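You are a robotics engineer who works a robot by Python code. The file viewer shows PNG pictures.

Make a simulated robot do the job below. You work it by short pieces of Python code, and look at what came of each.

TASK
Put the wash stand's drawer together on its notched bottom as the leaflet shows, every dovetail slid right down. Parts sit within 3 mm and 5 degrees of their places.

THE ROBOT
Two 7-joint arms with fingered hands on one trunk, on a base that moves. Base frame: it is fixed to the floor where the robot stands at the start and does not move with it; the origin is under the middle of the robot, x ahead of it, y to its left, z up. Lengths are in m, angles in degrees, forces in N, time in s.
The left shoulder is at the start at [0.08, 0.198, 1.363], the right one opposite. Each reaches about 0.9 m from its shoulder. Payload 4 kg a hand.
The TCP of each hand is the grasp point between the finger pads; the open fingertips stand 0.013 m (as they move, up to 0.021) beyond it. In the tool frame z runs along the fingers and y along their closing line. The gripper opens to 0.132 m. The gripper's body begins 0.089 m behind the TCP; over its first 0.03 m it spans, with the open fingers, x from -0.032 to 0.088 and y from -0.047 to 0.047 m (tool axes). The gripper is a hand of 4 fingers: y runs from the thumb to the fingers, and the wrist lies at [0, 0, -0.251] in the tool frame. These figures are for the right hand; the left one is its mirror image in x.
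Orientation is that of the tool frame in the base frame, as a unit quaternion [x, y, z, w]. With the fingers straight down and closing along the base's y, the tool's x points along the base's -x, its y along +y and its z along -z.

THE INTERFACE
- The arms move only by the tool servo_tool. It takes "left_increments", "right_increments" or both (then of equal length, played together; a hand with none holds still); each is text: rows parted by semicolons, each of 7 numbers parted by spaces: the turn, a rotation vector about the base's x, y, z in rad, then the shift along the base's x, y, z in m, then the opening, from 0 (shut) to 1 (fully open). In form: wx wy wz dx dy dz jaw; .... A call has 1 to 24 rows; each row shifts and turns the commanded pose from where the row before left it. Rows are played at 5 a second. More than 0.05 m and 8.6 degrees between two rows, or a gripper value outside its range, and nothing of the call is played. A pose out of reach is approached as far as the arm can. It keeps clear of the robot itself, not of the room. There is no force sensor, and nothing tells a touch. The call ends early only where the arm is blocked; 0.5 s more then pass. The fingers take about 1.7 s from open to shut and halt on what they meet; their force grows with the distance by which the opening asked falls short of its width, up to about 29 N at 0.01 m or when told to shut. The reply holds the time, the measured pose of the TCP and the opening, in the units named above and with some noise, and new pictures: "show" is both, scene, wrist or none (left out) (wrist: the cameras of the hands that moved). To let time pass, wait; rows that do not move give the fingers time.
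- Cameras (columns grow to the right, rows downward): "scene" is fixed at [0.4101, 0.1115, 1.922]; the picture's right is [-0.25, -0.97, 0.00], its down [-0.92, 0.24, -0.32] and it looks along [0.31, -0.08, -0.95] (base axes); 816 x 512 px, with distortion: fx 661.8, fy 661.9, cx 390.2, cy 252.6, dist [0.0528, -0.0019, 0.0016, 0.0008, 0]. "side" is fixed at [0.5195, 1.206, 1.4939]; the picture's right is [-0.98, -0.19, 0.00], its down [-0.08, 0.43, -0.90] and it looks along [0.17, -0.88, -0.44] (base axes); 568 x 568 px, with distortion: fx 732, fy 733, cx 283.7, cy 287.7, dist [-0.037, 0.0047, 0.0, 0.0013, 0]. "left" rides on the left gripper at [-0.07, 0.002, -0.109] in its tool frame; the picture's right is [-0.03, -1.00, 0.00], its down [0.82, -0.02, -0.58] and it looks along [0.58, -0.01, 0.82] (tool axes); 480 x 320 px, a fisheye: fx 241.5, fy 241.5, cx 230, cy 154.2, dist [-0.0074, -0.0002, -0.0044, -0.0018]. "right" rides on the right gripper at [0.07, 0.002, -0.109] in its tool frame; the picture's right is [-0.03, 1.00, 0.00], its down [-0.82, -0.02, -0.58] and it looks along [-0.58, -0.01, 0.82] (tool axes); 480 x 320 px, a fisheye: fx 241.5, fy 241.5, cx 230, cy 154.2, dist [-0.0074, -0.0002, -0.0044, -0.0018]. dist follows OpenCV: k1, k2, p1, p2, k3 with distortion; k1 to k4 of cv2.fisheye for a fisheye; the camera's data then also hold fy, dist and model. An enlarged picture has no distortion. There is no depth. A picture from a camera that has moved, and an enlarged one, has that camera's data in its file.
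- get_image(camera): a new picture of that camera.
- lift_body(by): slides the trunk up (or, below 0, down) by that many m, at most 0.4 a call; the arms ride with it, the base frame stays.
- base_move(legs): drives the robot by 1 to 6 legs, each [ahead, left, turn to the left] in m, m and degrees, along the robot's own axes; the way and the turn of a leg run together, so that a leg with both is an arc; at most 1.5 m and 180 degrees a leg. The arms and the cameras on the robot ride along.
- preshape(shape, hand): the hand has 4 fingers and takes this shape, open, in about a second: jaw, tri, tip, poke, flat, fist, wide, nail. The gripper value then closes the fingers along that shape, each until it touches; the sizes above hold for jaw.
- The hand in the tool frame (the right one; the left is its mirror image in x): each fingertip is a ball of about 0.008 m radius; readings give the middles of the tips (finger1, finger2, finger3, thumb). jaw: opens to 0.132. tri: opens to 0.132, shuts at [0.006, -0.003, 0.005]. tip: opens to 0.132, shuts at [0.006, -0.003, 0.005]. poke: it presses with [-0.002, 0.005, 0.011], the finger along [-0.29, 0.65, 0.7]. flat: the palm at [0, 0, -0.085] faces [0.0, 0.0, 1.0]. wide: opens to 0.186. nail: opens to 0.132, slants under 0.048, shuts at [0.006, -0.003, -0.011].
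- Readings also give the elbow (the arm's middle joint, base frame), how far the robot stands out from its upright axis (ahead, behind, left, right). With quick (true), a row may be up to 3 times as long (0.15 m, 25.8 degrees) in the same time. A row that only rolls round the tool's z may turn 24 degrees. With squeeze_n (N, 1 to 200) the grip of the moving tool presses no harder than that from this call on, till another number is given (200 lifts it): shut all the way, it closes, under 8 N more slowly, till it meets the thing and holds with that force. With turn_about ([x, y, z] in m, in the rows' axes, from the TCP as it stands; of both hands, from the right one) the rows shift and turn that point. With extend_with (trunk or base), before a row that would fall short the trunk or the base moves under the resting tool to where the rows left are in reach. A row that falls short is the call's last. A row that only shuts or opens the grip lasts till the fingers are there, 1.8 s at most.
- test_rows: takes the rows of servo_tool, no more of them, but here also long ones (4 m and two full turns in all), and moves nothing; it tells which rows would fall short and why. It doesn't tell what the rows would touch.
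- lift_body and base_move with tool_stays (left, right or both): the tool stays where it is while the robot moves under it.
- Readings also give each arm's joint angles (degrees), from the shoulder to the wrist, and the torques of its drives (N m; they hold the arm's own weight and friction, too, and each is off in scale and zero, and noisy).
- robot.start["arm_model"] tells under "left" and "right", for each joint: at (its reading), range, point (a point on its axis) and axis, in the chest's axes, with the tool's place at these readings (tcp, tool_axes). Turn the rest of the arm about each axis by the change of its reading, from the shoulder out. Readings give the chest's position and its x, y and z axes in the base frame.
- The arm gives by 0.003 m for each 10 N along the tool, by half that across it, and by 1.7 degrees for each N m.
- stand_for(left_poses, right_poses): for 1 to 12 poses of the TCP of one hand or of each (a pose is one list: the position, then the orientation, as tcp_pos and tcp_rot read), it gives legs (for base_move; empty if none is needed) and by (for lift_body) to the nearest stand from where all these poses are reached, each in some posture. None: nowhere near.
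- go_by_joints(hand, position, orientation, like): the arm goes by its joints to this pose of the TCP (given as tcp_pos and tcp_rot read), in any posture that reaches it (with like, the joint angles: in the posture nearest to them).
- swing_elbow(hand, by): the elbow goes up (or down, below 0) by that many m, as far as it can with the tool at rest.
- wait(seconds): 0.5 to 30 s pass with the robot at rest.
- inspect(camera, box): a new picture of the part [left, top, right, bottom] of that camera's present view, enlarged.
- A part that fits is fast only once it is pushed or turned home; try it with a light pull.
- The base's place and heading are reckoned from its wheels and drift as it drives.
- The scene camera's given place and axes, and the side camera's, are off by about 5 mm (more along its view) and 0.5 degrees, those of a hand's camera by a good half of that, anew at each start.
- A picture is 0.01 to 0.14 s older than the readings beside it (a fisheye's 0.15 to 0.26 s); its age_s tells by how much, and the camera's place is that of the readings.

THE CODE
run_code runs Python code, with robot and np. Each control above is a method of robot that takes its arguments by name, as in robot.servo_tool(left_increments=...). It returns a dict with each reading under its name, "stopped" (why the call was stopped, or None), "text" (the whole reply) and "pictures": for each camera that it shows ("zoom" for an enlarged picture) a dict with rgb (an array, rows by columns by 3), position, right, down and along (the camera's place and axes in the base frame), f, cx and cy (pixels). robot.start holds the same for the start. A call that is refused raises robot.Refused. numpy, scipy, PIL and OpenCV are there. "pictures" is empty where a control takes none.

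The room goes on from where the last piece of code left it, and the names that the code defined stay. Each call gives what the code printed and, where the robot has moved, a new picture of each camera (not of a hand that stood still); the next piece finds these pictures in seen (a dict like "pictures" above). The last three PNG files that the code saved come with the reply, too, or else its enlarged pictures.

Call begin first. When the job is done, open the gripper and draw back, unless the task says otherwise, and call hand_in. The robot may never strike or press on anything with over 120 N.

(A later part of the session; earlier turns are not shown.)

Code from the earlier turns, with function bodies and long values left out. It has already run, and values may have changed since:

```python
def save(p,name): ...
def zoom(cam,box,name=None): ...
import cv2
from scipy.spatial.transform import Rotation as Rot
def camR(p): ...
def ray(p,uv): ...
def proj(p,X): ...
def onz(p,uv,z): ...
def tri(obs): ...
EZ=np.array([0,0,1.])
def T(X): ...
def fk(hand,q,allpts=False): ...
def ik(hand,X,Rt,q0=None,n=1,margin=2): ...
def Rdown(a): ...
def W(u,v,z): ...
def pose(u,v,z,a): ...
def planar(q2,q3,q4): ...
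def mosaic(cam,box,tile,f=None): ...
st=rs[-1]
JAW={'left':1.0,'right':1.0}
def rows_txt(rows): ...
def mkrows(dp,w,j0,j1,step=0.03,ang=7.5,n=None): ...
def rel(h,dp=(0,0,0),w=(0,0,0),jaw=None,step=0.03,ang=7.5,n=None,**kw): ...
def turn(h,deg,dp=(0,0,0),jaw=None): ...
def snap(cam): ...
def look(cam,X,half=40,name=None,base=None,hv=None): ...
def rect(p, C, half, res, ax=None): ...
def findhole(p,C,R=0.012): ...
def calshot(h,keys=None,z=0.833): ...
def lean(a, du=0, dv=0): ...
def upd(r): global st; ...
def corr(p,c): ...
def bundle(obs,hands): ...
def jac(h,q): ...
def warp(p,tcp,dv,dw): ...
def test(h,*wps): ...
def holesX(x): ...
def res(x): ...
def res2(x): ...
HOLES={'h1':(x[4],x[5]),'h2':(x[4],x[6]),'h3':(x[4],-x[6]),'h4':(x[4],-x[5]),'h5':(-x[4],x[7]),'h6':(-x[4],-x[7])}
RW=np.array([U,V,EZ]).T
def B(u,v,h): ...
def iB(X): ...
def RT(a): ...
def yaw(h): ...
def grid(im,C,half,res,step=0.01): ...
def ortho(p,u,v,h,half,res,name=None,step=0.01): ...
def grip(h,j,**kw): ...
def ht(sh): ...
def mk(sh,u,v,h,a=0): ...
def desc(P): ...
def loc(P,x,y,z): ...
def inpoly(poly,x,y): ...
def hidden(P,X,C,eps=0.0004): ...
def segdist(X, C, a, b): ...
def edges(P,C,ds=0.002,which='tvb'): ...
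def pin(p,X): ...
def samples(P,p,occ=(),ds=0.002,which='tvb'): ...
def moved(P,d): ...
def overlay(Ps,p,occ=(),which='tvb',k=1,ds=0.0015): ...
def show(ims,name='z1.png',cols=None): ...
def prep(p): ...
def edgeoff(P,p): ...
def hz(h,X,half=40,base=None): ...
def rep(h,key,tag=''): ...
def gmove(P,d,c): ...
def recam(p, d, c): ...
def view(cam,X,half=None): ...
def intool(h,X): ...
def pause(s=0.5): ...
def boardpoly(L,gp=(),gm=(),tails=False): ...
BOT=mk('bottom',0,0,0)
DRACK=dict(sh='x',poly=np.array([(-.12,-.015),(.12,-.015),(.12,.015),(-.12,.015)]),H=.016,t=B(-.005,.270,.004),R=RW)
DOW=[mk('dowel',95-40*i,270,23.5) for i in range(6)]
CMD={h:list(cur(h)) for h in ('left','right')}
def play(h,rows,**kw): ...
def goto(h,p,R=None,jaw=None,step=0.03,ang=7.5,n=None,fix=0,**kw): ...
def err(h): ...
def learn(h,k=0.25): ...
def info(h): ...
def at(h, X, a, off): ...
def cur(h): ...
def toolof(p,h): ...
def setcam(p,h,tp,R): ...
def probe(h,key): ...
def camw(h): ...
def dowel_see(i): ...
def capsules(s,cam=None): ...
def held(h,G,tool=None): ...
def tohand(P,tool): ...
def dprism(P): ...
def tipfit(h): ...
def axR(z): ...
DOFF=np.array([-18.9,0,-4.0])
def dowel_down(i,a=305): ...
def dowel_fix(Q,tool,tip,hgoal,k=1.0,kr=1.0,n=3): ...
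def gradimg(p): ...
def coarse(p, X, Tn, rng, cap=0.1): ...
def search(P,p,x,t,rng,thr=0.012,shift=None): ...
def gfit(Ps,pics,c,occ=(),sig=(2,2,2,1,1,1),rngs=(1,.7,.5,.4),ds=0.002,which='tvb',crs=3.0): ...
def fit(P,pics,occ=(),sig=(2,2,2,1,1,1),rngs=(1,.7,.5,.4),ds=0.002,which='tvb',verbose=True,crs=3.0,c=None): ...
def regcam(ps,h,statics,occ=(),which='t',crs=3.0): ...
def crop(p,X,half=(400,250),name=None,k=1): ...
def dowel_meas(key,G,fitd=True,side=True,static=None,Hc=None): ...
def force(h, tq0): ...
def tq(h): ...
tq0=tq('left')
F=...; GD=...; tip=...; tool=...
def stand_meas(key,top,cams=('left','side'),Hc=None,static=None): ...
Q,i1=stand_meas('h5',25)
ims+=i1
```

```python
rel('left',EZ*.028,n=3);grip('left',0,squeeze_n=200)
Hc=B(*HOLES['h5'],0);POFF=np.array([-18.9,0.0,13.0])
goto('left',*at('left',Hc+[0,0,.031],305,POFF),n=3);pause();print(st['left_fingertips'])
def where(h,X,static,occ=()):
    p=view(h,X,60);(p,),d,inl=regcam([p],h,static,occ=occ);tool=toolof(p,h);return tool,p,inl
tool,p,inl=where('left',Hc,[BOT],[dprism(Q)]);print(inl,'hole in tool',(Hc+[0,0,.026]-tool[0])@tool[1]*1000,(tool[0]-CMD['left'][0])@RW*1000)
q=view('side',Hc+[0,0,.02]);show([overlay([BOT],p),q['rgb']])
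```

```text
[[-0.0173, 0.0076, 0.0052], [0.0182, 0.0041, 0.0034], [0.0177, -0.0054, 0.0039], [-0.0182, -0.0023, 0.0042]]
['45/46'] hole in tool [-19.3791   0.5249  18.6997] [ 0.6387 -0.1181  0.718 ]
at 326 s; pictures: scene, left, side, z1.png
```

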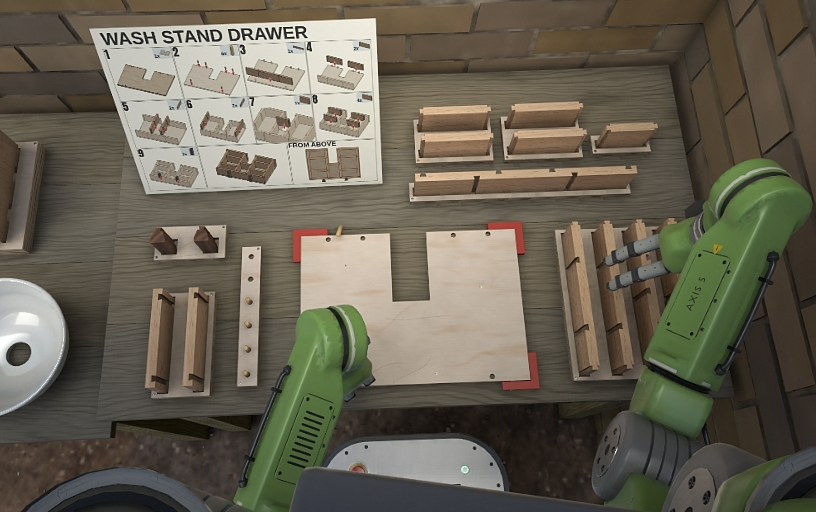

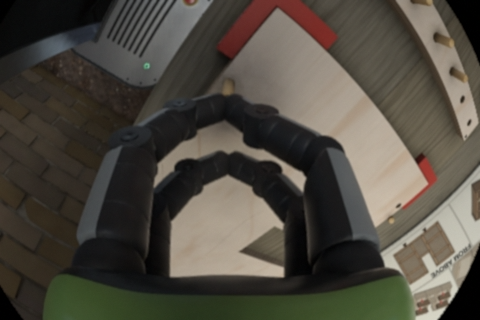

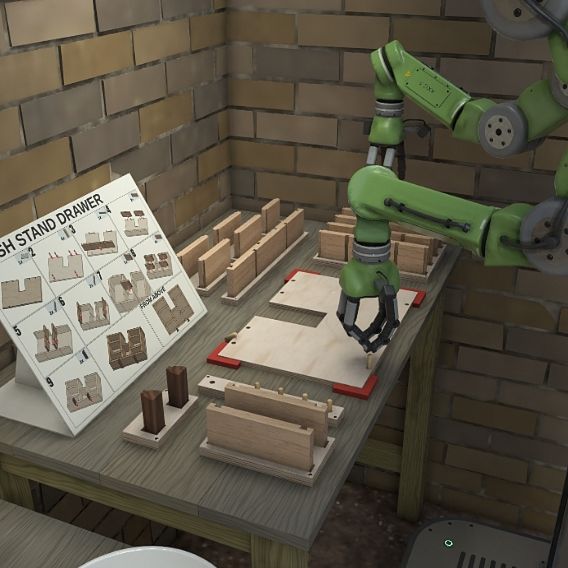

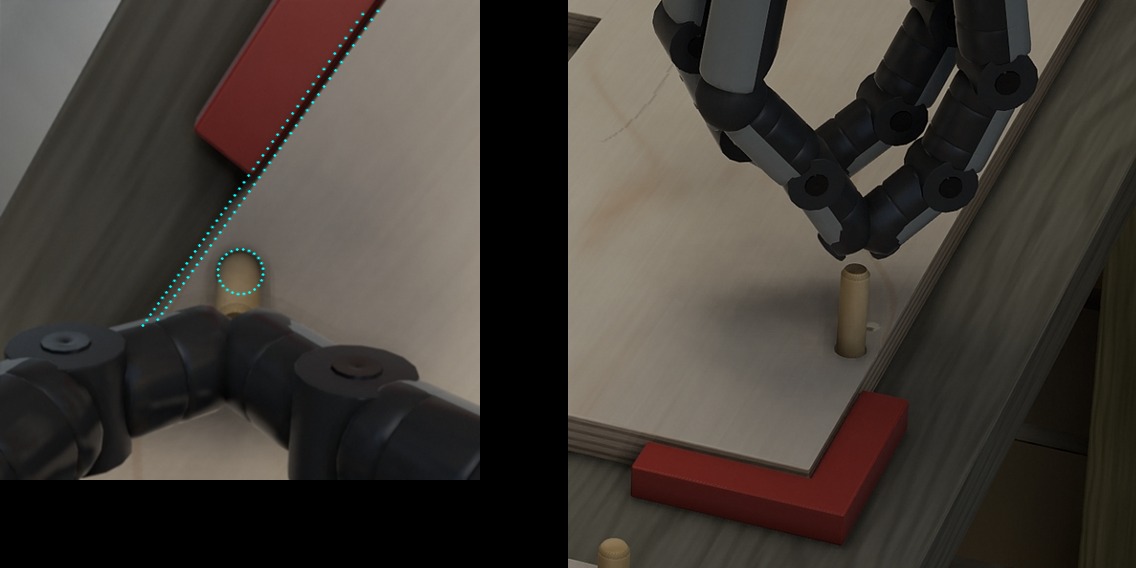

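```python
def toph(key,guess):
    Hc=B(*HOLES[key],0);q=view('side',Hc+[0,0,.02]);return q
rel('left',CMD['left'][1]@np.array([-.3,-1.8,2])/1000,n=2);pause();tq0=tq('left');ims=[]
for k in range(7):
    rel('left',-EZ*.0025,n=2);pause();F=force('left',tq0);print(k,'F',np.round(F,1),'cmd h %.1f'%(iB(CMD['left'][0])[2]*1000),np.round(err('left')[0],1),[st['left_fingertips'][i] for i in (0,3)])
    q=toph('h5',0);c=crop(q,Hc+[0,0,.02],(70,110),k=2);im=c['rgb'].copy()
    for hh in range(14,32,2):
        u,v=proj(c,Hc+RW@np.array([0.004,0,hh/1000]))[0];cv2.line(im,(int(u)-14,int(v)),(int(u)-4,int(v)),(0,255,255),1);cv2.putText(im,str(hh),(int(u)-34,int(v)+3),0,.3,(0,255,255))
    ims.append(im)
    if F[2]>16: break
show(ims)
```

```text
0 F [-0.  -0.2 -0. ] cmd h 39.5 [-0.7  1.3 -0. ] [[-0.0173, 0.0076, 0.0052], [-0.0182, -0.0023, 0.0042]]
1 F [-1.2  0.3  4.5] cmd h 37.0 [0.6 0.4 2. ] [[-0.0173, 0.0076, 0.0052], [-0.0182, -0.0023, 0.0042]]
2 F [-1.5  0.4  9.3] cmd h 34.5 [-0.3  0.3  3.4] [[-0.0184, 0.0065, 0.0038], [-0.0178, -0.0039, 0.0042]]
3 F [-1.5  0.7 12.4] cmd h 32.0 [-0.6 -1.7  6.3] [[-0.0184, 0.0065, 0.0038], [-0.0178, -0.0039, 0.0042]]
4 F [-2.   0.7 10.5] cmd h 29.5 [-0.5  0.4  3.6] [[-0.0184, 0.0065, 0.0038], [-0.0178, -0.0039, 0.0042]]
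5 F [-2.6  1.2 14.3] cmd h 27.0 [ 0.8 -0.8  5.6] [[-0.0184, 0.0065, 0.0038], [-0.0178, -0.0039, 0.0042]]
6 F [-3.8  1.8 20. ] cmd h 24.5 [ 0.2 -0.   6.6] [[-0.0184, 0.0065, 0.0038], [-0.0178, -0.0029, 0.0055]]
at 336 s; pictures: scene, left, side, z1.png
```

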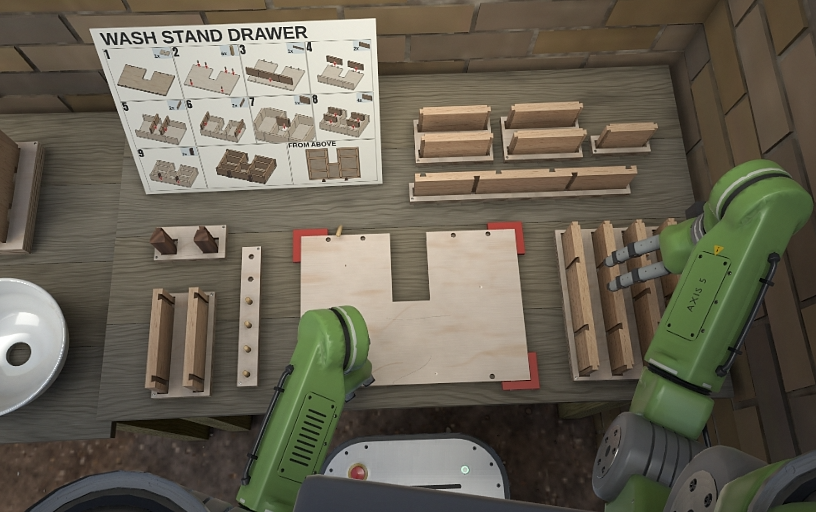

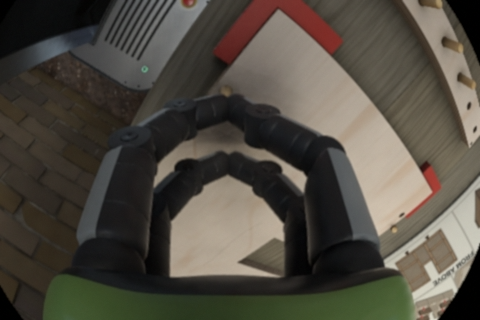

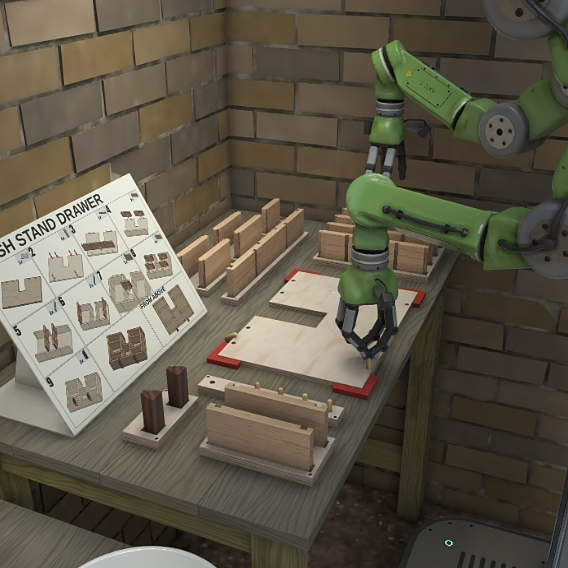

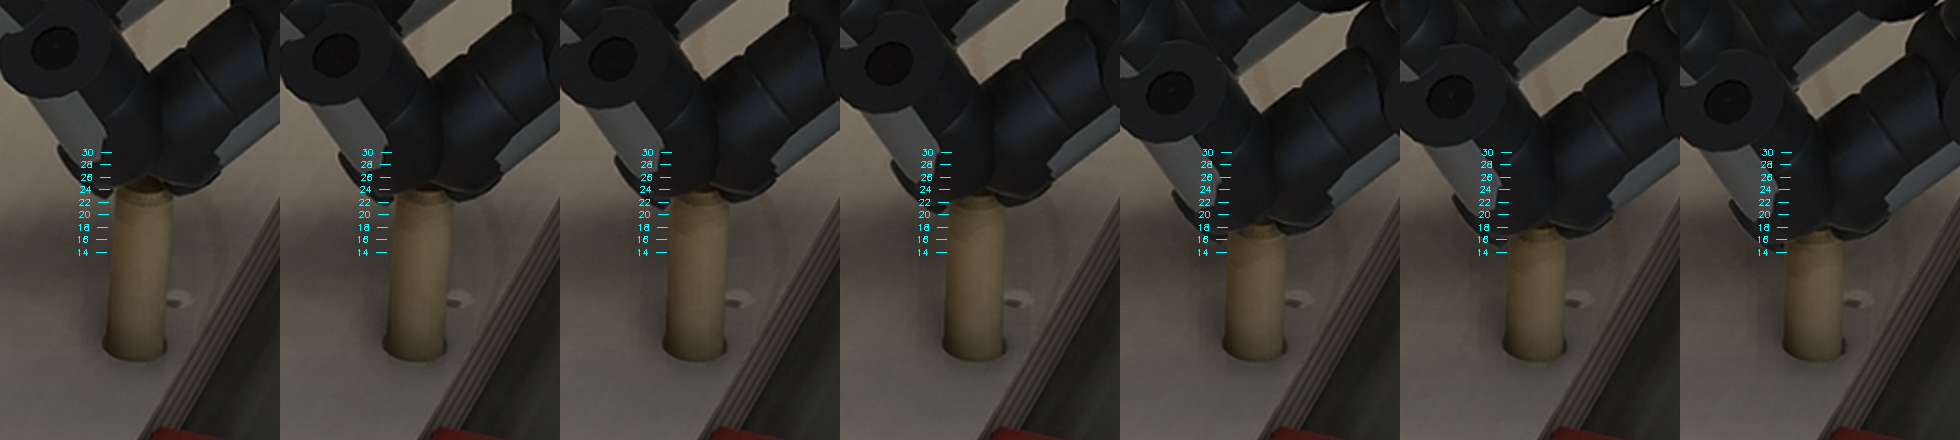

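```python
def ruler(key):
    Hc=B(*HOLES[key],0);c=crop(view('side',Hc+[0,0,.02]),Hc+[0,0,.02],(70,110),k=2);im=c['rgb'].copy()
    for hh in range(14,32,2):
        u,v=proj(c,Hc+RW@np.array([0.004,0,hh/1000]))[0];cv2.line(im,(int(u)-14,int(v)),(int(u)-4,int(v)),(0,255,255),1);cv2.putText(im,str(hh),(int(u)-34,int(v)+3),0,.3,(0,255,255))
    return im
ims=[]
for k in range(2):
    rel('left',-EZ*.0025,n=2);pause();F=force('left',tq0);print(k,'F',np.round(F,1),'cmd h %.1f'%(iB(CMD['left'][0])[2]*1000),np.round(err('left')[0],1));ims.append(ruler('h5'))
rel('left',EZ*.045,n=5);grip('left',.2);pause()
def dowel_top(key,guess=20,cams=('side',)):
    Hc=B(*HOLES[key],0);P=dict(sh='dowel',t=Hc+[0,0,guess/1000],R=RW);pics=[view(c,Hc+[0,0,.012]) for c in cams]
    Q=fit(P,pics,occ=[BOT],sig=(.15,.15,5,1,1,.01),verbose=False,crs=5,c=Hc)
    print(key,'top',np.round((Q['t']-Hc)@RW*1000,2),'zlean',np.round(np.degrees((Q['R'][:,2]@RW)[:2]),1),Q['inl'])
    return Q,[overlay([Q,BOT],crop(x,Hc+[0,0,.012],(70,110),k=2),which='t',ds=.001) for x in pics]
Q,i1=dowel_top('h5');show(ims+i1)
```

```text
0 F [-4.3  2.6 24.8] cmd h 22.0 [ 1.1 -0.5 10. ]
1 F [-3.8  3.7 27.6] cmd h 19.5 [ 1.  -1.  10.5]
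h5 top [ 0.08  0.04 19.73] zlean [0.2 0.1] ['63/69']
at 341 s; pictures: scene, left, side, z1.png
```

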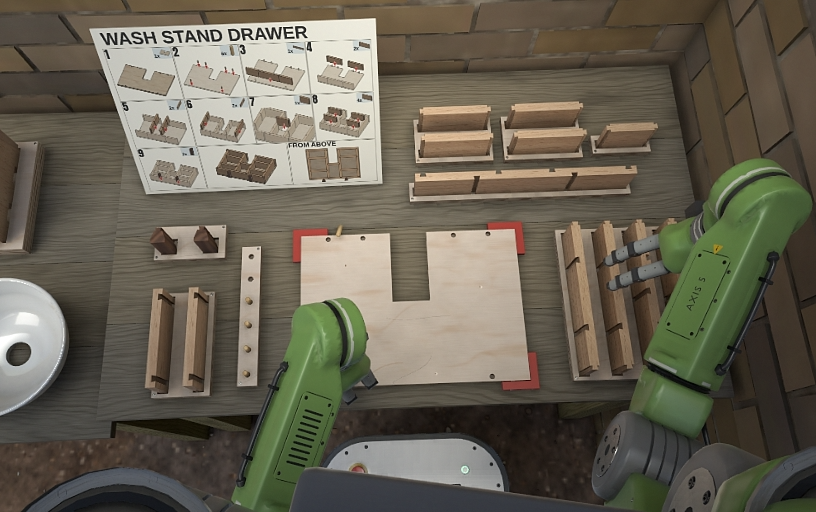

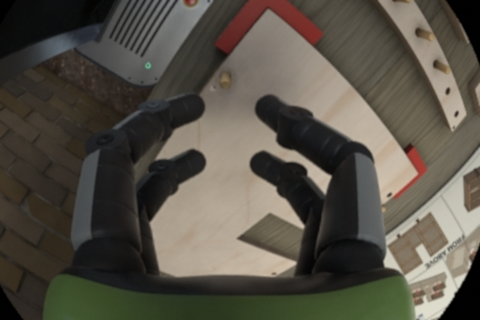

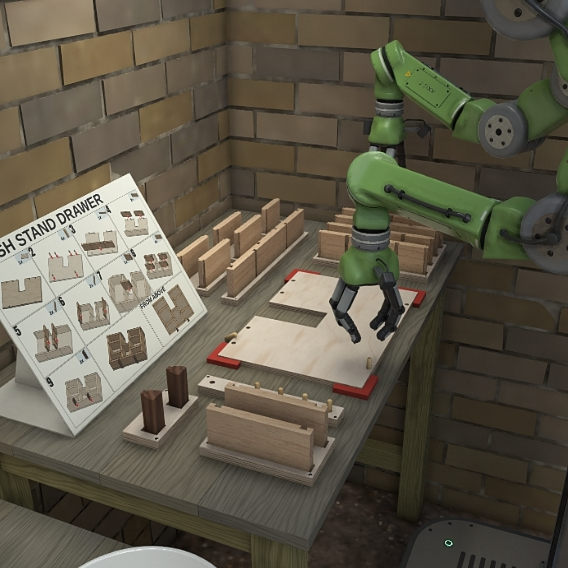

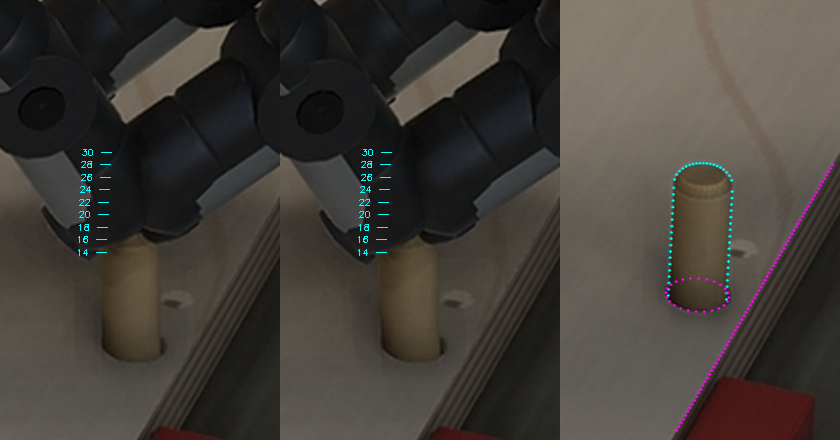

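```python
def dowel_see(i):
    D=DOW[i] if np.isscalar(i) else i;p=view('left',D['t']-[0,0,.008]);Q=fit(D,[p],occ=[DRACK],sig=(2,2,.7,.3,.3,.01),verbose=False,crs=3)
    tp,R=toolof(p,'left');e=(Q['t']-tp)@R*1000;print('dowel top in tool',np.round(e,2),Q['inl'])
    return p,Q,e
def dowel_pick(i,a=305):
    if JAW['left']!=.2: grip('left',.2)
    goto('left',*at('left',DOW[i]['t']+[0,0,.045],a,DOFF))
    p,Q,e=dowel_down(i,a)
    grip('left',0.0,squeeze_n=6);pause();ft=st['left_fingertips'];e[1]=(ft[0][1]+ft[3][1])*500
    rel('left',EZ*.032,step=.008);rel('left',EZ*.02);print('tips',st['left_fingertips'][0],st['left_fingertips'][3])
    return dict(sh='dowel',t=e/1000,R=np.diag([1.,-1,-1]))
def dowel_align(key,G,a=305):
    goto('left',*at('left',B(*HOLES[key],.07),a,G['t']*1000));goto('left',*at('left',B(*HOLES[key],.041),a,G['t']*1000),step=.008);pause();info('left')
    Q,tool,tip,ims=dowel_meas(key,G);G=tohand(Q,tool);Q,tool,tip,ims=dowel_meas(key,G);G=tohand(Q,tool)
    dowel_fix(Q,tool,tip,4.5,kr=.7,n=4);es=[]
    for k in range(4):
        Q,tool,tip,i1=dowel_meas(key,G);G=tohand(Q,tool)
        if np.hypot(*tip[:2])<.5: break
        dowel_fix(Q,tool,tip,4.0,k=.7,kr=0,n=1)
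    return G,tip,ims+i1
def dowel_in(key,G,tip):
    tq0=tq('left');rel('left',RW@np.array([-tip[0]*.5,-tip[1]*.5,-.8-tip[2]])/1000,n=3);pause();ims=[]
    for k in range(6):
        Q,tool,tip,i1=dowel_meas(key,G);G=tohand(Q,tool);F=force('left',tq0);print('F',np.round(F,1));ims+=i1
        if F[2]>6.3 or (F[2]>3.8 and tip[2]>-1.6): break
        rel('left',-EZ*.0016,n=2);pause()
    return G,tip,F,ims
def dowel_release(F):
    rel('left',EZ*F[2]*.0003,n=1);pause();rel('left',jaw=.14,n=4);grip('left',.14);rel('left',EZ*.028,n=3)
def dowel_press(key,a=305,fmax=19):
    grip('left',0,squeeze_n=200);Hc=B(*HOLES[key],0);pause();ft=st['left_fingertips'];off=np.array([-18.9,(ft[0][1]+ft[3][1])*500*.8,13.0])
    goto('left',*at('left',Hc+[0,0,.031],a,off),n=3);pause()
    tool,p,inl=where('left',Hc,[BOT],[dprism(dict(t=Hc+[0,0,.026],R=RW))]);e=(Hc+[0,0,.026]-tool[0])@tool[1]*1000;print('top in tool',np.round(e,1),inl,off)
    d=e-off;d[2]=np.clip(d[2]-1,0,6);d[:2]=np.clip(d[:2],-2,2)*.8;rel('left',CMD['left'][1]@d/1000,n=2);pause();tq0=tq('left');Fs=[]
    for k in range(9):
        rel('left',-EZ*.0025,n=2);pause();F=force('left',tq0);Fs.append(round(F[2],1))
        if F[2]>fmax or iB(CMD['left'][0])[2]<.022: break
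    print('press',Fs,'cmd h %.1f'%(iB(CMD['left'][0])[2]*1000));im=ruler(key)
    rel('left',EZ*.045,n=5);grip('left',.2);pause();Q,i1=dowel_top(key);return Q,[im]+i1
grip('right',.25)
GD=dowel_pick(2);GD,tip,ims=dowel_align('h6',GD);GD,tip,F,i2=dowel_in('h6',GD,tip);ims+=i2
show([cv2.resize(i,(280,280)) for i in ims[0::2]+ims[1::2]],cols=len(ims)//2)
```

```text
left uvh [ 25.6 255.3  20.7] yaw 305.14 lean -0.02 0.26 err [-0.2  0.6  1. ] [0.22 0.02 0.12] w 0.0258 q [10.1, -20.2, 47.1, 62.7, 145.0, 108.7, -10.0] chest 1.4332
dowel top in tool [-18.32   1.5   -3.49] ['62/67']
dowel top in tool [-19.84   0.54  -4.68] ['59/67']
dowel top in tool [-18.87  -0.4   -4.32] ['59/67']
tips [-0.0185, 0.0114, 0.0057] [-0.0181, -0.0083, 0.0061]
left uvh [-110.3 -139.7   38.4] yaw 305.14 lean -0.02 0.26 err [ 0.2 -0.2  1.7] [0.26 0.02 0.14] w 0.0 q [-57.4, -9.2, 39.0, 63.7, 141.9, 114.8, 54.4] chest 1.4339
h6 tip-hole [ 1.46 -0.21 12.97] zlean [-1.5  0.1] inl ['34/35'] ['31/31', '47/63'] true-cmd [0.4 0.2 1.5] intool [-18.4   1.5  -4.7]
h6 tip-hole [ 1.49 -0.23 12.97] zlean [-1.5 -0. ] inl ['34/36'] ['30/31', '46/63'] true-cmd [0.3 0.2 1.5] intool [-18.3   1.4  -4.7]
h6 tip-hole [0.39 0.19 4.25] zlean [0.1 0.8] inl ['28/28'] ['30/35', '34/66'] true-cmd [0.7 0.4 1.4] intool [-18.5   1.   -4.6]
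h6 tip-hole [ 0.35 -0.33 -0.9 ] zlean [-1.3  0.1] inl ['15/20'] ['19/28', '30/48'] true-cmd [ 0.5 -0.2  1.2] intool [-18.5   1.3  -4.7]
F [-1.1  0.8  2.7]
h6 tip-hole [ 0.21  0.12 -2.26] zlean [-1.6  0.5] inl ['21/23'] ['15/23', '41/46'] true-cmd [0.8 0.2 0.2] intool [-19.    1.7  -5.9]
F [-1.4  1.3  5.1]
h6 tip-hole [ 0.4  -1.06 -1.26] zlean [-0.5  0.3] inl ['16/25'] ['25/32', '31/46'] true-cmd [ 0.8 -1.   2.3] intool [-18.6   1.1  -6.5]
F [-1.8  1.5  6.4]
at 366 s; pictures: scene, right, left, side, z1.png
```

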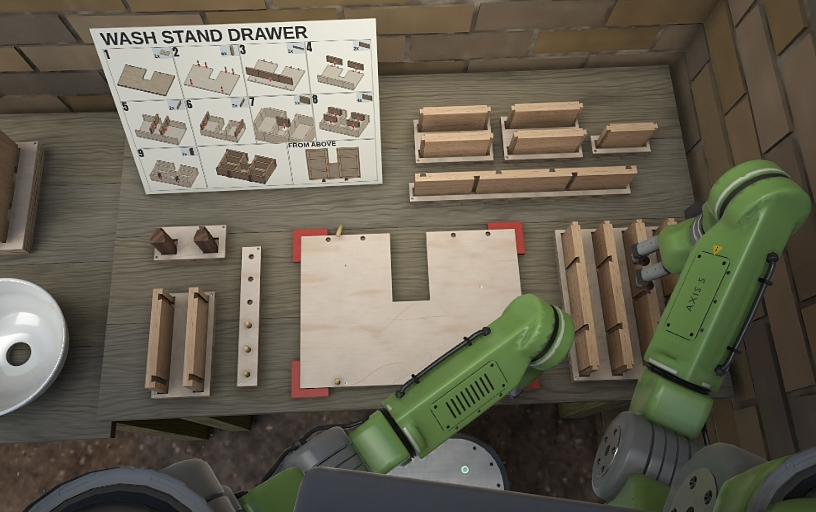

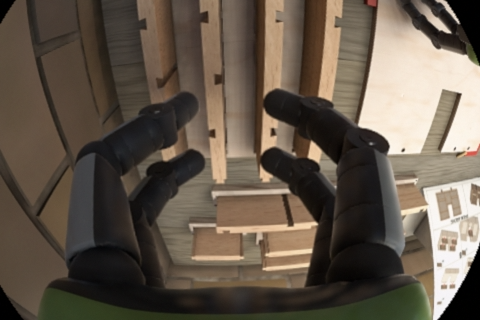

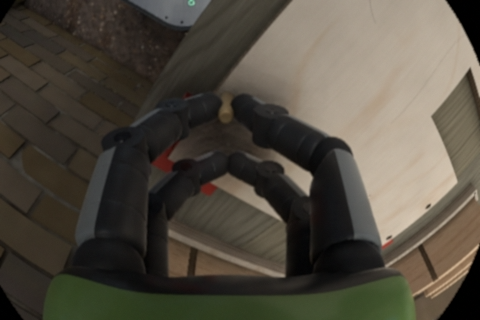

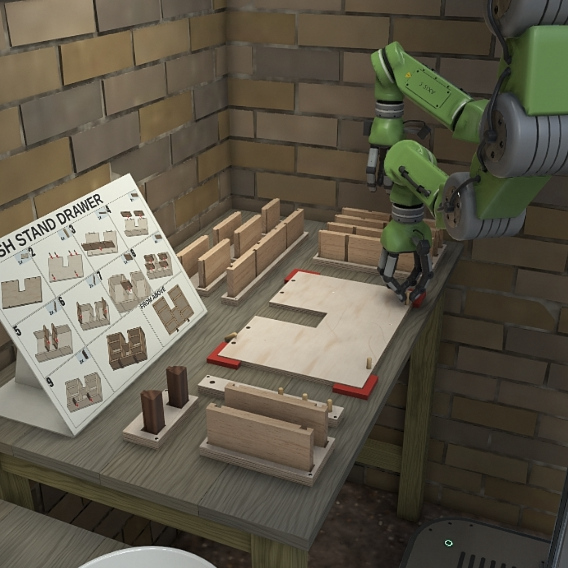

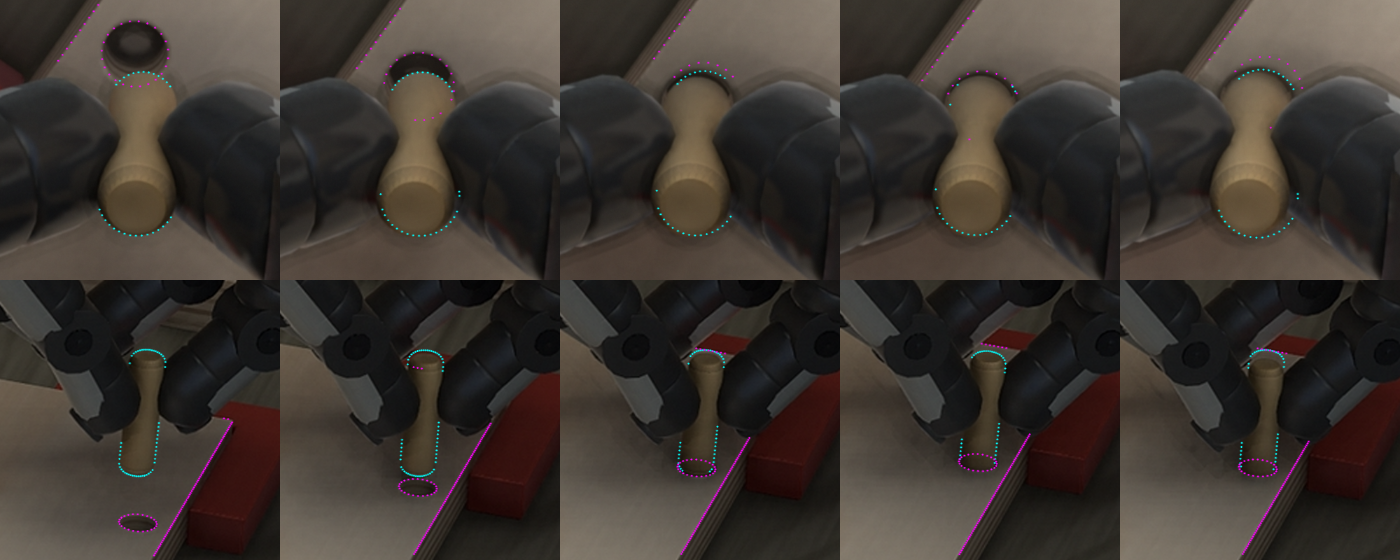

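```python
dowel_release(F);pause();Q,i0=dowel_top('h6',26)
Q,ims=dowel_press('h6');show(i0+ims)
```

```text
h6 top [ 0.43  0.12 26.33] zlean [0.9 0.3] ['70/88']
top in tool [-18.7   2.1  18. ] ['41/42'] [-18.9    0.76  13.  ]
press [np.float64(2.6), np.float64(7.8), np.float64(11.1), np.float64(15.9), np.float64(11.7), np.float64(20.0)] cmd h 25.0
h6 top [ 0.71  0.18 19.63] zlean [1.6 0.4] ['65/70']
at 386 s; pictures: scene, left, side, z1.png
```

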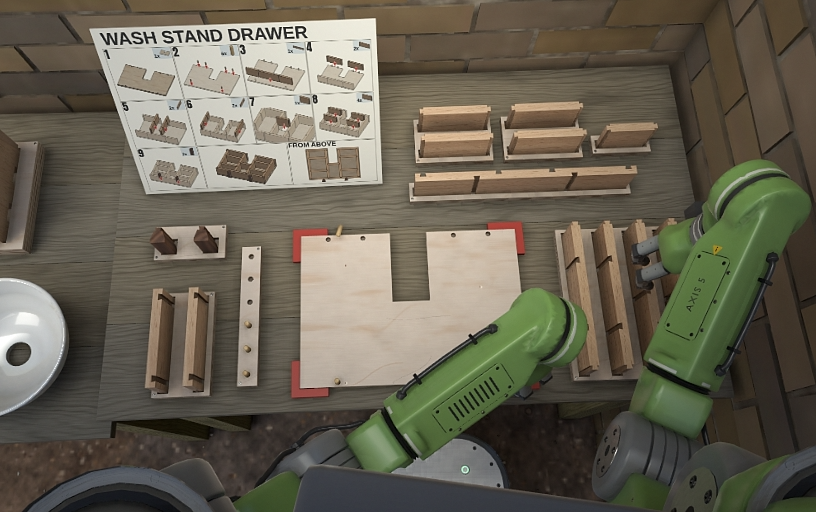

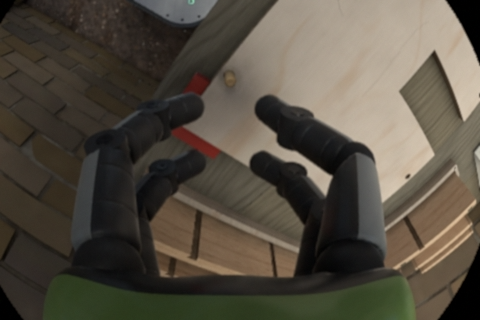

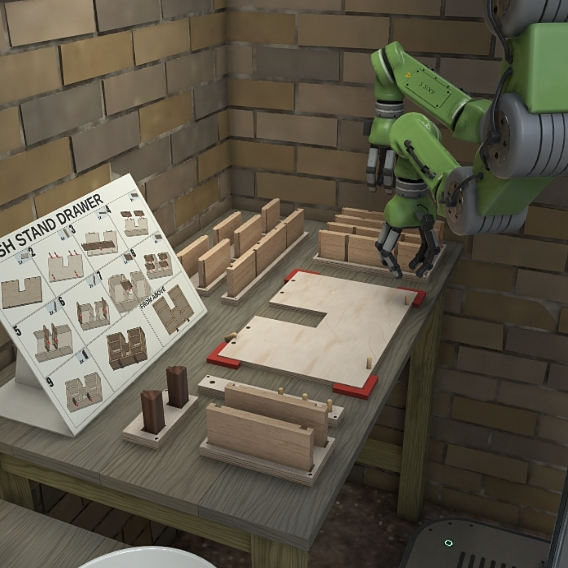

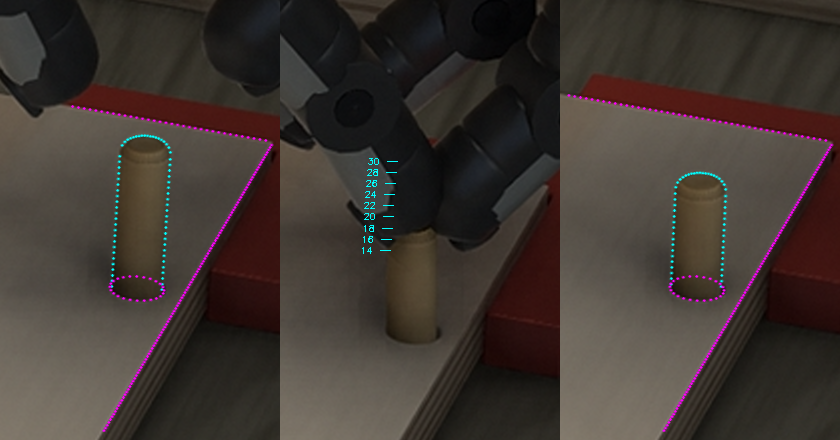

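```python
def lift(by,**kw):
    z0=st['chest position'][2];upd(robot.lift_body(by=by,**kw));pause();dz=st['chest position'][2]-z0
    for h in CMD:
        if kw.get('tool_stays') not in (h,'both'): CMD[h][0]=CMD[h][0]+[0,0,dz]
        learn(h,.4)
    print('trunk',st['chest position'][2])
goto('right',B(.10,-.39,.20),RT(180))
goto('left',B(-.03,.1,.08),RT(305))
GD=dowel_pick(3)
goto('left',B(.03,.1,.16),RT(305));lift(-.085);info('left');info('right')
GD,tip,ims=dowel_align('h4',GD)
show(ims)
```

```text
left uvh [-13.  256.1  20.5] yaw 305.14 lean -0.17 0.19 err [1.  1.3 0.8] [0.16 0.15 0.12] w 0.0271 q [11.3, -29.6, 50.8, 68.2, 145.0, 108.6, -11.1] chest 1.4333
dowel top in tool [-18.88   1.67  -3.42] ['59/67']
dowel top in tool [-18.77   0.46  -3.54] ['58/67']
tips [-0.0185, 0.0091, 0.0046] [-0.019, -0.0104, 0.0053]
trunk 1.3505
left uvh [29.3 99.3 74.8] yaw 305.14 lean -0.11 0.04 err [-0.4 -0.4 -1.8] [0.02 0.06 0.09] w 0.0026 q [-14.7, -26.2, 67.1, 67.3, 126.9, 138.8, -3.3] chest 1.3505
right uvh [  99.2 -390.   111.1] yaw 179.81 lean 0.11 0.01 err [-0.5  0.  -4. ] [ 0.01 -0.07 -0.11] w 0.0316 q [24.0, 1.3, 54.6, 55.1, 123.2, 144.0, 9.1] chest 1.3505
left uvh [ 133.4 -155.4   36.3] yaw 305.14 lean -0.11 0.04 err [ 0.7 -1.  -1.2] [0.04 0.11 0.14] w 0.0026 q [-37.3, 39.4, 17.7, 32.5, 145.0, 108.9, 37.3] chest 1.3504
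h4 tip-hole [ 2.09 -1.15 11.07] zlean [-0.7  2.3] inl ['49/49'] ['18/29', '56/62'] true-cmd [0.5 0.1 0.4] intool [-18.   -1.6  -3.2]
h4 tip-hole [ 2.07 -1.21 10.93] zlean [-0.3  2. ] inl ['49/49'] ['18/29', '56/63'] true-cmd [0.5 0.1 0.3] intool [-17.8  -1.7  -3.1]
h4 tip-hole [-1.27 -0.35  5.4 ] zlean [4.2 2.5] inl ['43/43'] ['20/24', '57/60'] true-cmd [ 0.6  0.  -0.4] intool [-17.9  -2.9  -4.6]
h4 tip-hole [-0.41 -0.78  4.19] zlean [3.3 1.8] inl ['48/48'] ['26/29', '57/64'] true-cmd [ 0.  -0.4  1.5] intool [-17.3  -2.6  -3. ]
h4 tip-hole [ 0.03 -0.05  3.96] zlean [3.4 1.7] inl ['45/45'] ['21/23', '60/63'] true-cmd [ 0.3 -0.3  1.2] intool [-17.3  -2.5  -3.2]
at 414 s; pictures: scene, right, left, side, z1.png
```

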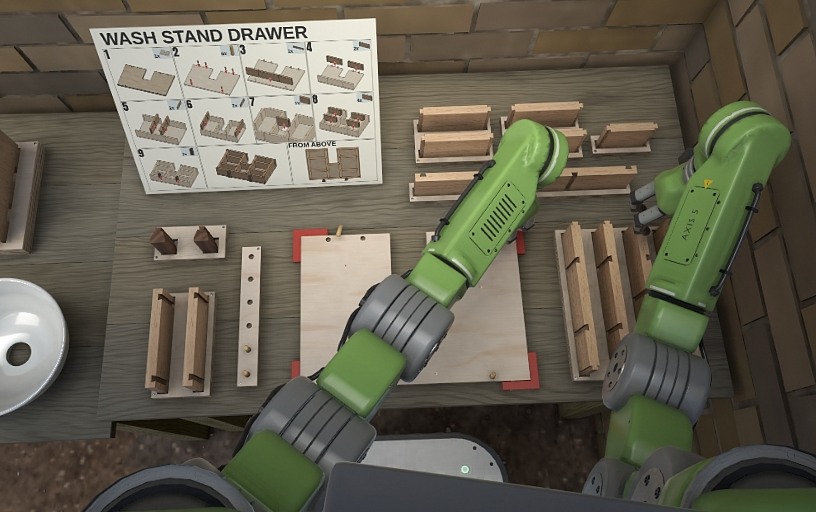

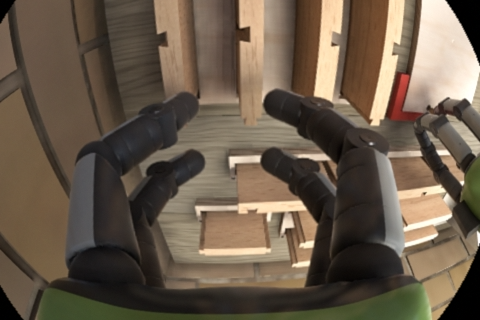

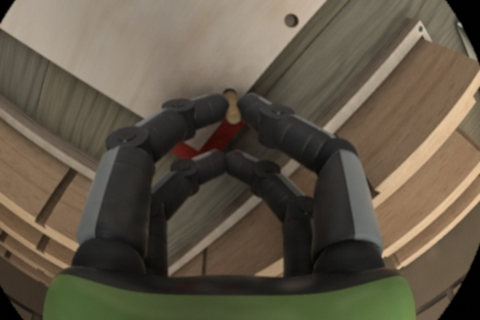

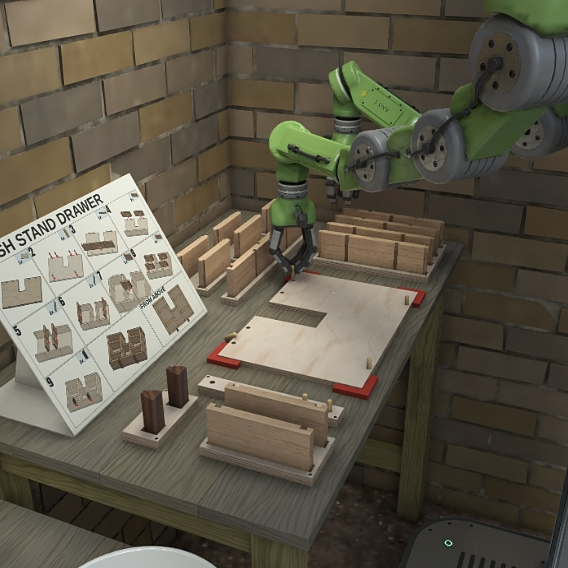

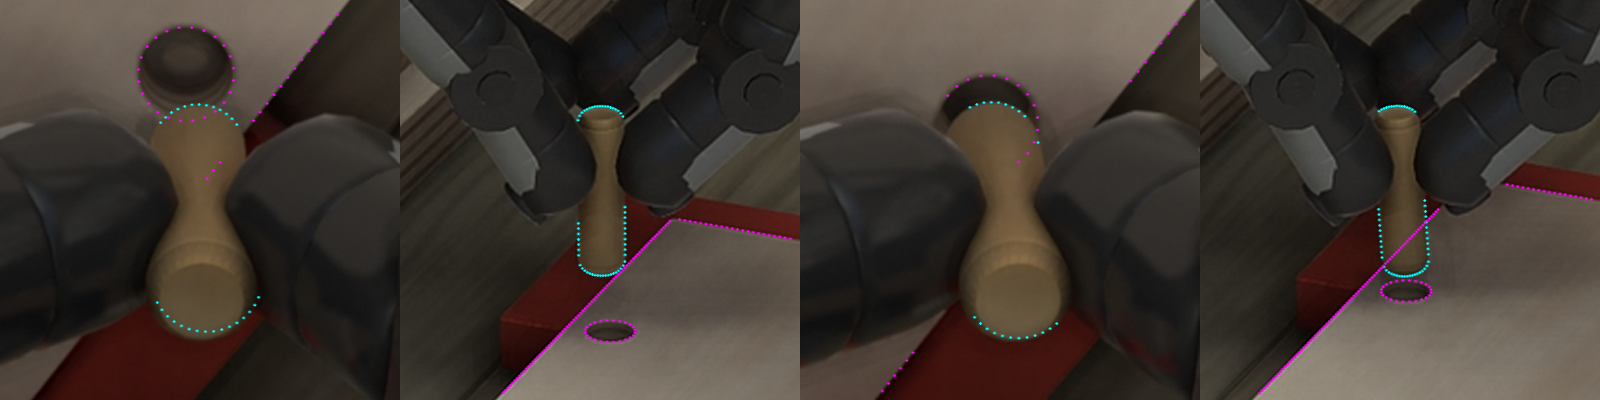

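```python
rel('left',EZ*.02,n=2)
def dowel_align(key,G,a=305,up=True):
    if up: goto('left',*at('left',B(*HOLES[key],.07),a,G['t']*1000))
    goto('left',*at('left',B(*HOLES[key],.041),a,G['t']*1000),step=.008,ang=5);pause();info('left')
    Q,tool,tip,ims=dowel_meas(key,G);G=tohand(Q,tool);Q,tool,tip,ims=dowel_meas(key,G);G=tohand(Q,tool)
    dowel_fix(Q,tool,tip,4.5,kr=.7,n=4);es=[]
    for k in range(4):
        Q,tool,tip,i1=dowel_meas(key,G);G=tohand(Q,tool)
        if np.hypot(*tip[:2])<.5: break
        dowel_fix(Q,tool,tip,4.0,k=.7,kr=0,n=1)
    return G,tip,ims+i1
GD,tip,ims=dowel_align('h4',GD,330,False)
if np.hypot(*tip[:2])<.8: GD,tip,F,i2=dowel_in('h4',GD,tip);ims+=i2
show([cv2.resize(i,(280,280)) for i in ims[0::2]+ims[1::2]],cols=len(ims)//2)
```

```text
left uvh [ 134.4 -150.6   37.5] yaw 329.63 lean -0.02 -0.11 err [-1.9 -1.1 -0.3] [-0.11  0.02 -0.37] w 0.0018 q [-36.7, 39.1, 16.1, 35.8, 144.3, 110.6, 60.5] chest 1.3504
h4 tip-hole [-1.77 -2.17 11.64] zlean [1.4 3.8] inl ['23/23'] ['23/25', '49/62'] true-cmd [-1.  -0.1  0.5] intool [-17.2  -2.3  -3.3]
h4 tip-hole [-1.77 -2.17 11.64] zlean [1.4 3.7] inl ['23/23'] ['23/25', '50/62'] true-cmd [-1.  -0.1  0.5] intool [-17.2  -2.3  -3.3]
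h4 tip-hole [ 1.19 -0.48  4.55] zlean [0.1 1.2] inl ['20/20'] ['20/24', '58/63'] true-cmd [ 0.4 -0.5 -0. ] intool [-17.5  -2.2  -3.9]
h4 tip-hole [ 0.48 -0.45  4.59] zlean [0.2 1.1] inl ['19/20'] ['24/29', '60/64'] true-cmd [ 0.2 -0.8  1.2] intool [-17.2  -2.3  -3.3]
h4 tip-hole [-0.02  0.28  4.41] zlean [-0.1  0.9] inl ['19/20'] ['27/30', '58/61'] true-cmd [ 0.1 -0.4  1.4] intool [-17.3  -2.1  -3.5]
h4 tip-hole [ 0.24 -0.53 -1.43] zlean [ 1.2 -0.2] inl ['17/17'] ['31/31', '36/41'] true-cmd [ 0.8 -1.2  0.8] intool [-16.9  -1.8  -3.5]
F [-0.7  0.2  2. ]
h4 tip-hole [ 0.4  -1.15 -3.04] zlean [ 1.9 -0.5] inl ['7/10'] ['12/14', '30/36'] true-cmd [ 0.4 -1.8  2. ] intool [-16.   -2.1  -2.2]
F [-0.8  0.1  3.4]
h4 tip-hole [-0.96  1.65 -2.44] zlean [2.  0.4] inl ['8/10'] ['13/13', '35/44'] true-cmd [0.4 1.3 1.9] intool [-17.2  -1.7  -4.6]
F [-1.   0.1  4.4]
h4 tip-hole [-1.01  1.79 -2.4 ] zlean [ 3.5 -0.2] inl ['7/8'] ['15/19', '35/45'] true-cmd [0.9 1.  3. ] intool [-17.1  -1.9  -5. ]
F [-1.2  0.4  5.6]
h4 tip-hole [-0.95  1.12 -4.06] zlean [ 1.1 -0.7] inl ['4/4'] ['13/15', '28/38'] true-cmd [-0.4 -0.3  3.1] intool [-17.2  -2.3  -4.9]
F [-1.4  1.2  6.3]
h4 tip-hole [ 1.25 -0.25 -4.81] zlean [ 0.2 -1. ] inl ['13/13'] ['9/13', '25/33'] true-cmd [ 1.  -1.4  3.8] intool [-16.8  -2.1  -5.1]
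F [-1.5  0.9  6.7]
at 427 s; pictures: scene, left, side
```

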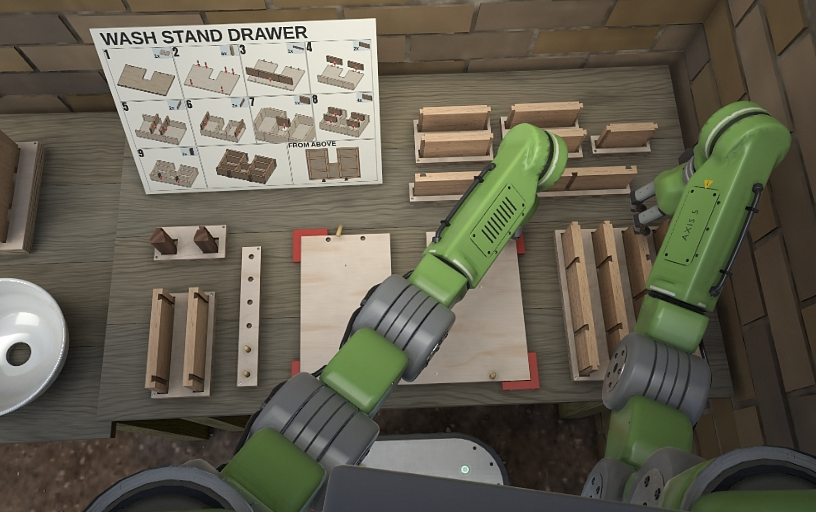

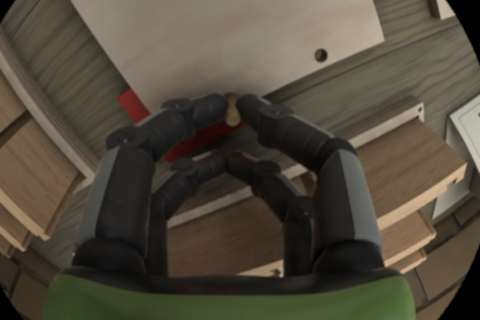

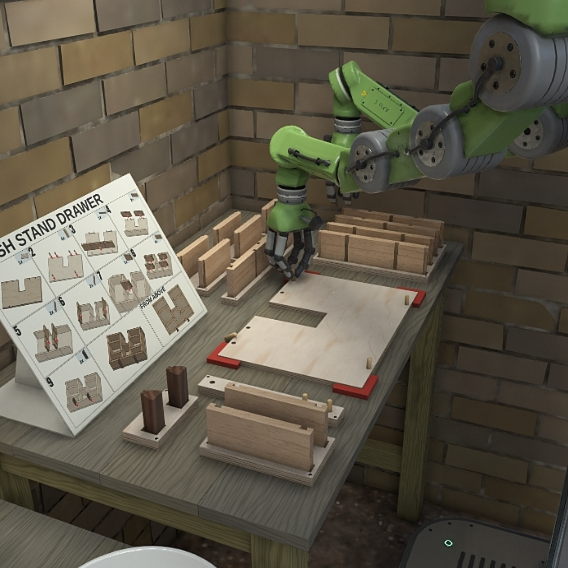

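```python
dowel_release(F);pause();Q,i0=dowel_top('h4',26)
if abs(iB(Q['t'])[2]-.0255)<.003:
    Q,ims=dowel_press('h4',330);show(i0+ims)
else: show(i0)
```

```text
h4 top [ 0.73  0.32 25.6 ] zlean [1.5 0.7] ['80/86']
top in tool [-19.9  -0.6  19.5] ['24/24'] [-18.9    1.08  13.  ]
press [np.float64(4.7), np.float64(9.3), np.float64(11.7), np.float64(15.1), np.float64(13.7), np.float64(17.3), np.float64(19.6)] cmd h 21.0
h4 top [ 0.35  0.16 19.95] zlean [0.7 0.4] ['65/71']
at 448 s; pictures: scene, left, side, z1.png
```

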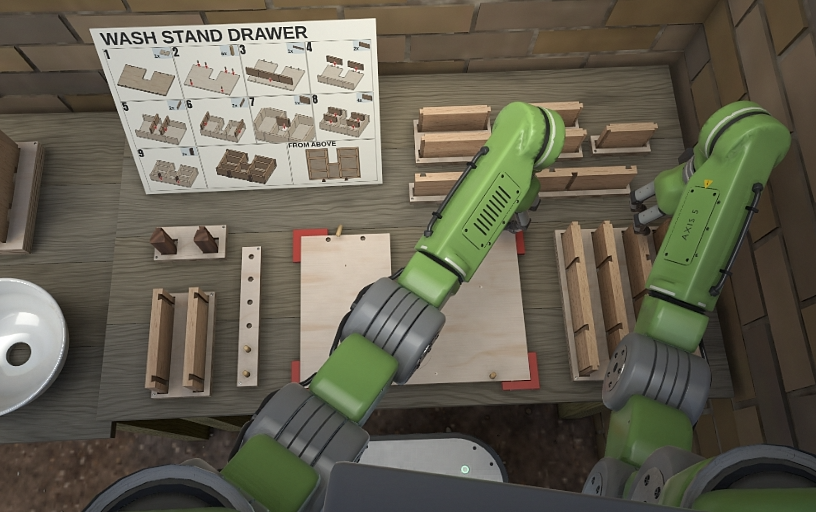

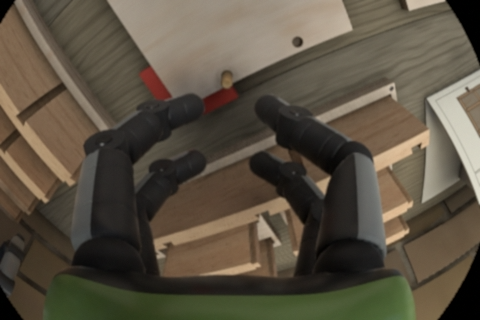

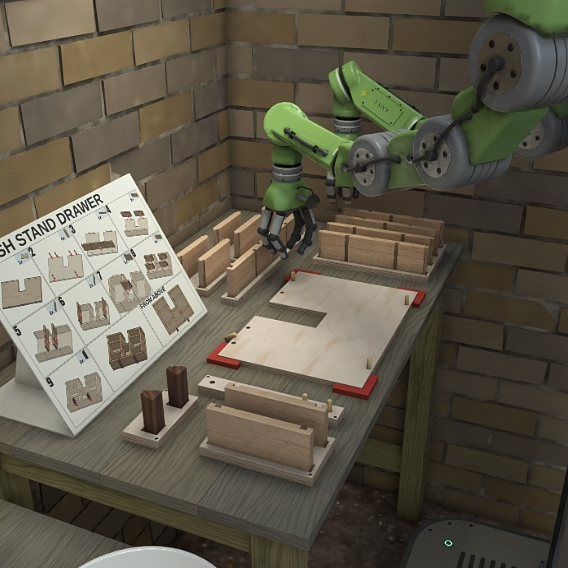

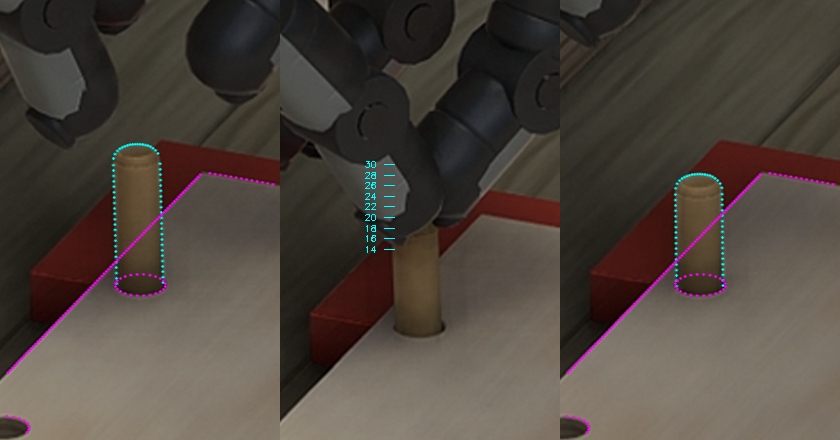

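```python
def test(h,*wps):
    p0,R0=CMD[h];rows=[]
    for p,R in wps:
        rows.append(list(Rot.from_matrix(R@R0.T).as_rotvec())+list(np.array(p)-p0)+[JAW[h]]);p0,R0=np.array(p),R
    r=robot.test_rows(**{h+'_increments':rows_txt(rows)});t=r['text'].split('\n')[0];print('test',h,np.round(iB(p0)*1000),t);return 'every row' in t
goto('left',B(.03,.05,.06),RT(305));lift(.05)
if test('left',at('left',DOW[4]['t']+[0,0,.045],305,DOFF),at('left',DOW[4]['t'],305,DOFF)):
    GD=dowel_pick(4)
    GD,tip,ims=dowel_align('h3',GD,330)
    if np.hypot(*tip[:2])<.8: GD,tip,F,i2=dowel_in('h3',GD,tip);ims+=i2[-4:]
    show([cv2.resize(i,(280,280)) for i in ims[0::2]+ims[1::2]],cols=len(ims)//2)
```

```text
trunk 1.4057
test left [-54. 255.  19.] every row is in reach
left uvh [-55.6 254.1  19.9] yaw 304.73 lean 0.04 0.11 err [-1.2 -0.4  0.3] [ 0.09 -0.04 -0.23] w 0.0255 q [12.9, -36.2, 46.8, 85.5, 140.1, 118.2, -18.2] chest 1.4011
dowel top in tool [-19.71   0.41  -4.66] ['45/67']
dowel top in tool [-19.73   0.43  -4.68] ['46/67']
dowel top in tool [-17.87  -0.56  -3.49] ['56/67']
dowel top in tool [-18.8   -0.    -3.42] ['57/67']
tips [-0.0181, 0.012, 0.0051] [-0.0195, -0.0081, 0.0053]
left uvh [139.2 -85.   36.8] yaw 329.74 lean 0.10 -0.13 err [-0.5  1.5 -0.8] [-0.13 -0.1  -0.26] w 0.0015 q [-30.9, 31.5, 14.3, 42.7, 146.1, 107.0, 56.6] chest 1.4011
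h3 tip-hole [ 1.06  0.93 11.63] zlean [-0.9  0.3] inl ['20/21'] ['19/29', '40/62'] true-cmd [ 0.1  1.1 -1.1] intool [-18.4   1.8  -5.1]
h3 tip-hole [ 1.06  0.99 11.76] zlean [-0.9  0.4] inl ['21/22'] ['22/30', '35/62'] true-cmd [ 0.2  1.1 -1. ] intool [-18.5   1.7  -5.2]
h3 tip-hole [-0.51 -0.29  5.38] zlean [-0.2  0.3] inl ['18/18'] ['24/31', '50/65'] true-cmd [-0.5  0.8 -0.2] intool [-18.4   1.6  -5.3]
h3 tip-hole [ 0.07 -0.41  4.35] zlean [-0.2  0.7] inl ['17/18'] ['24/32', '51/60'] true-cmd [ 0.   0.4 -0.5] intool [-18.7   1.5  -5.9]
h3 tip-hole [ 0.67 -1.4  -1.88] zlean [-0.6 -1.9] inl ['3/7'] ['23/32', '19/40'] true-cmd [-0.8 -0.8  1.5] intool [-17.    2.   -2.9]
F [-0.3  0.6  1.5]
h3 tip-hole [ 0.4  -0.87 -2.21] zlean [ 0.6 -1.7] inl ['12/14'] ['24/25', '24/43'] true-cmd [-0.4 -0.1  2.4] intool [-17.    2.1  -3.2]
F [-0.5  0.6  2.3]
h3 tip-hole [ 1.49 -0.72 -3.1 ] zlean [ 0.1 -0.5] inl ['10/12'] ['17/19', '18/38'] true-cmd [1.  0.3 1.3] intool [-17.6   2.   -5.1]
F [-1.1  0.4  3.8]
h3 tip-hole [ 0.54 -1.2  -3.36] zlean [ 0.2 -0.1] inl ['10/13'] ['10/19', '24/39'] true-cmd [-0.1 -0.2  2.5] intool [-17.6   1.8  -5.3]
F [-1.1  1.1  5.6]
h3 tip-hole [ 0.51 -1.24 -4.47] zlean [0.2 0.2] inl ['10/13'] ['13/17', '22/39'] true-cmd [0.3 0.  1.9] intool [-17.9   2.1  -6.2]
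F [-1.3  1.3  7.5]
at 480 s; pictures: scene, right, left, side, z1.png
```

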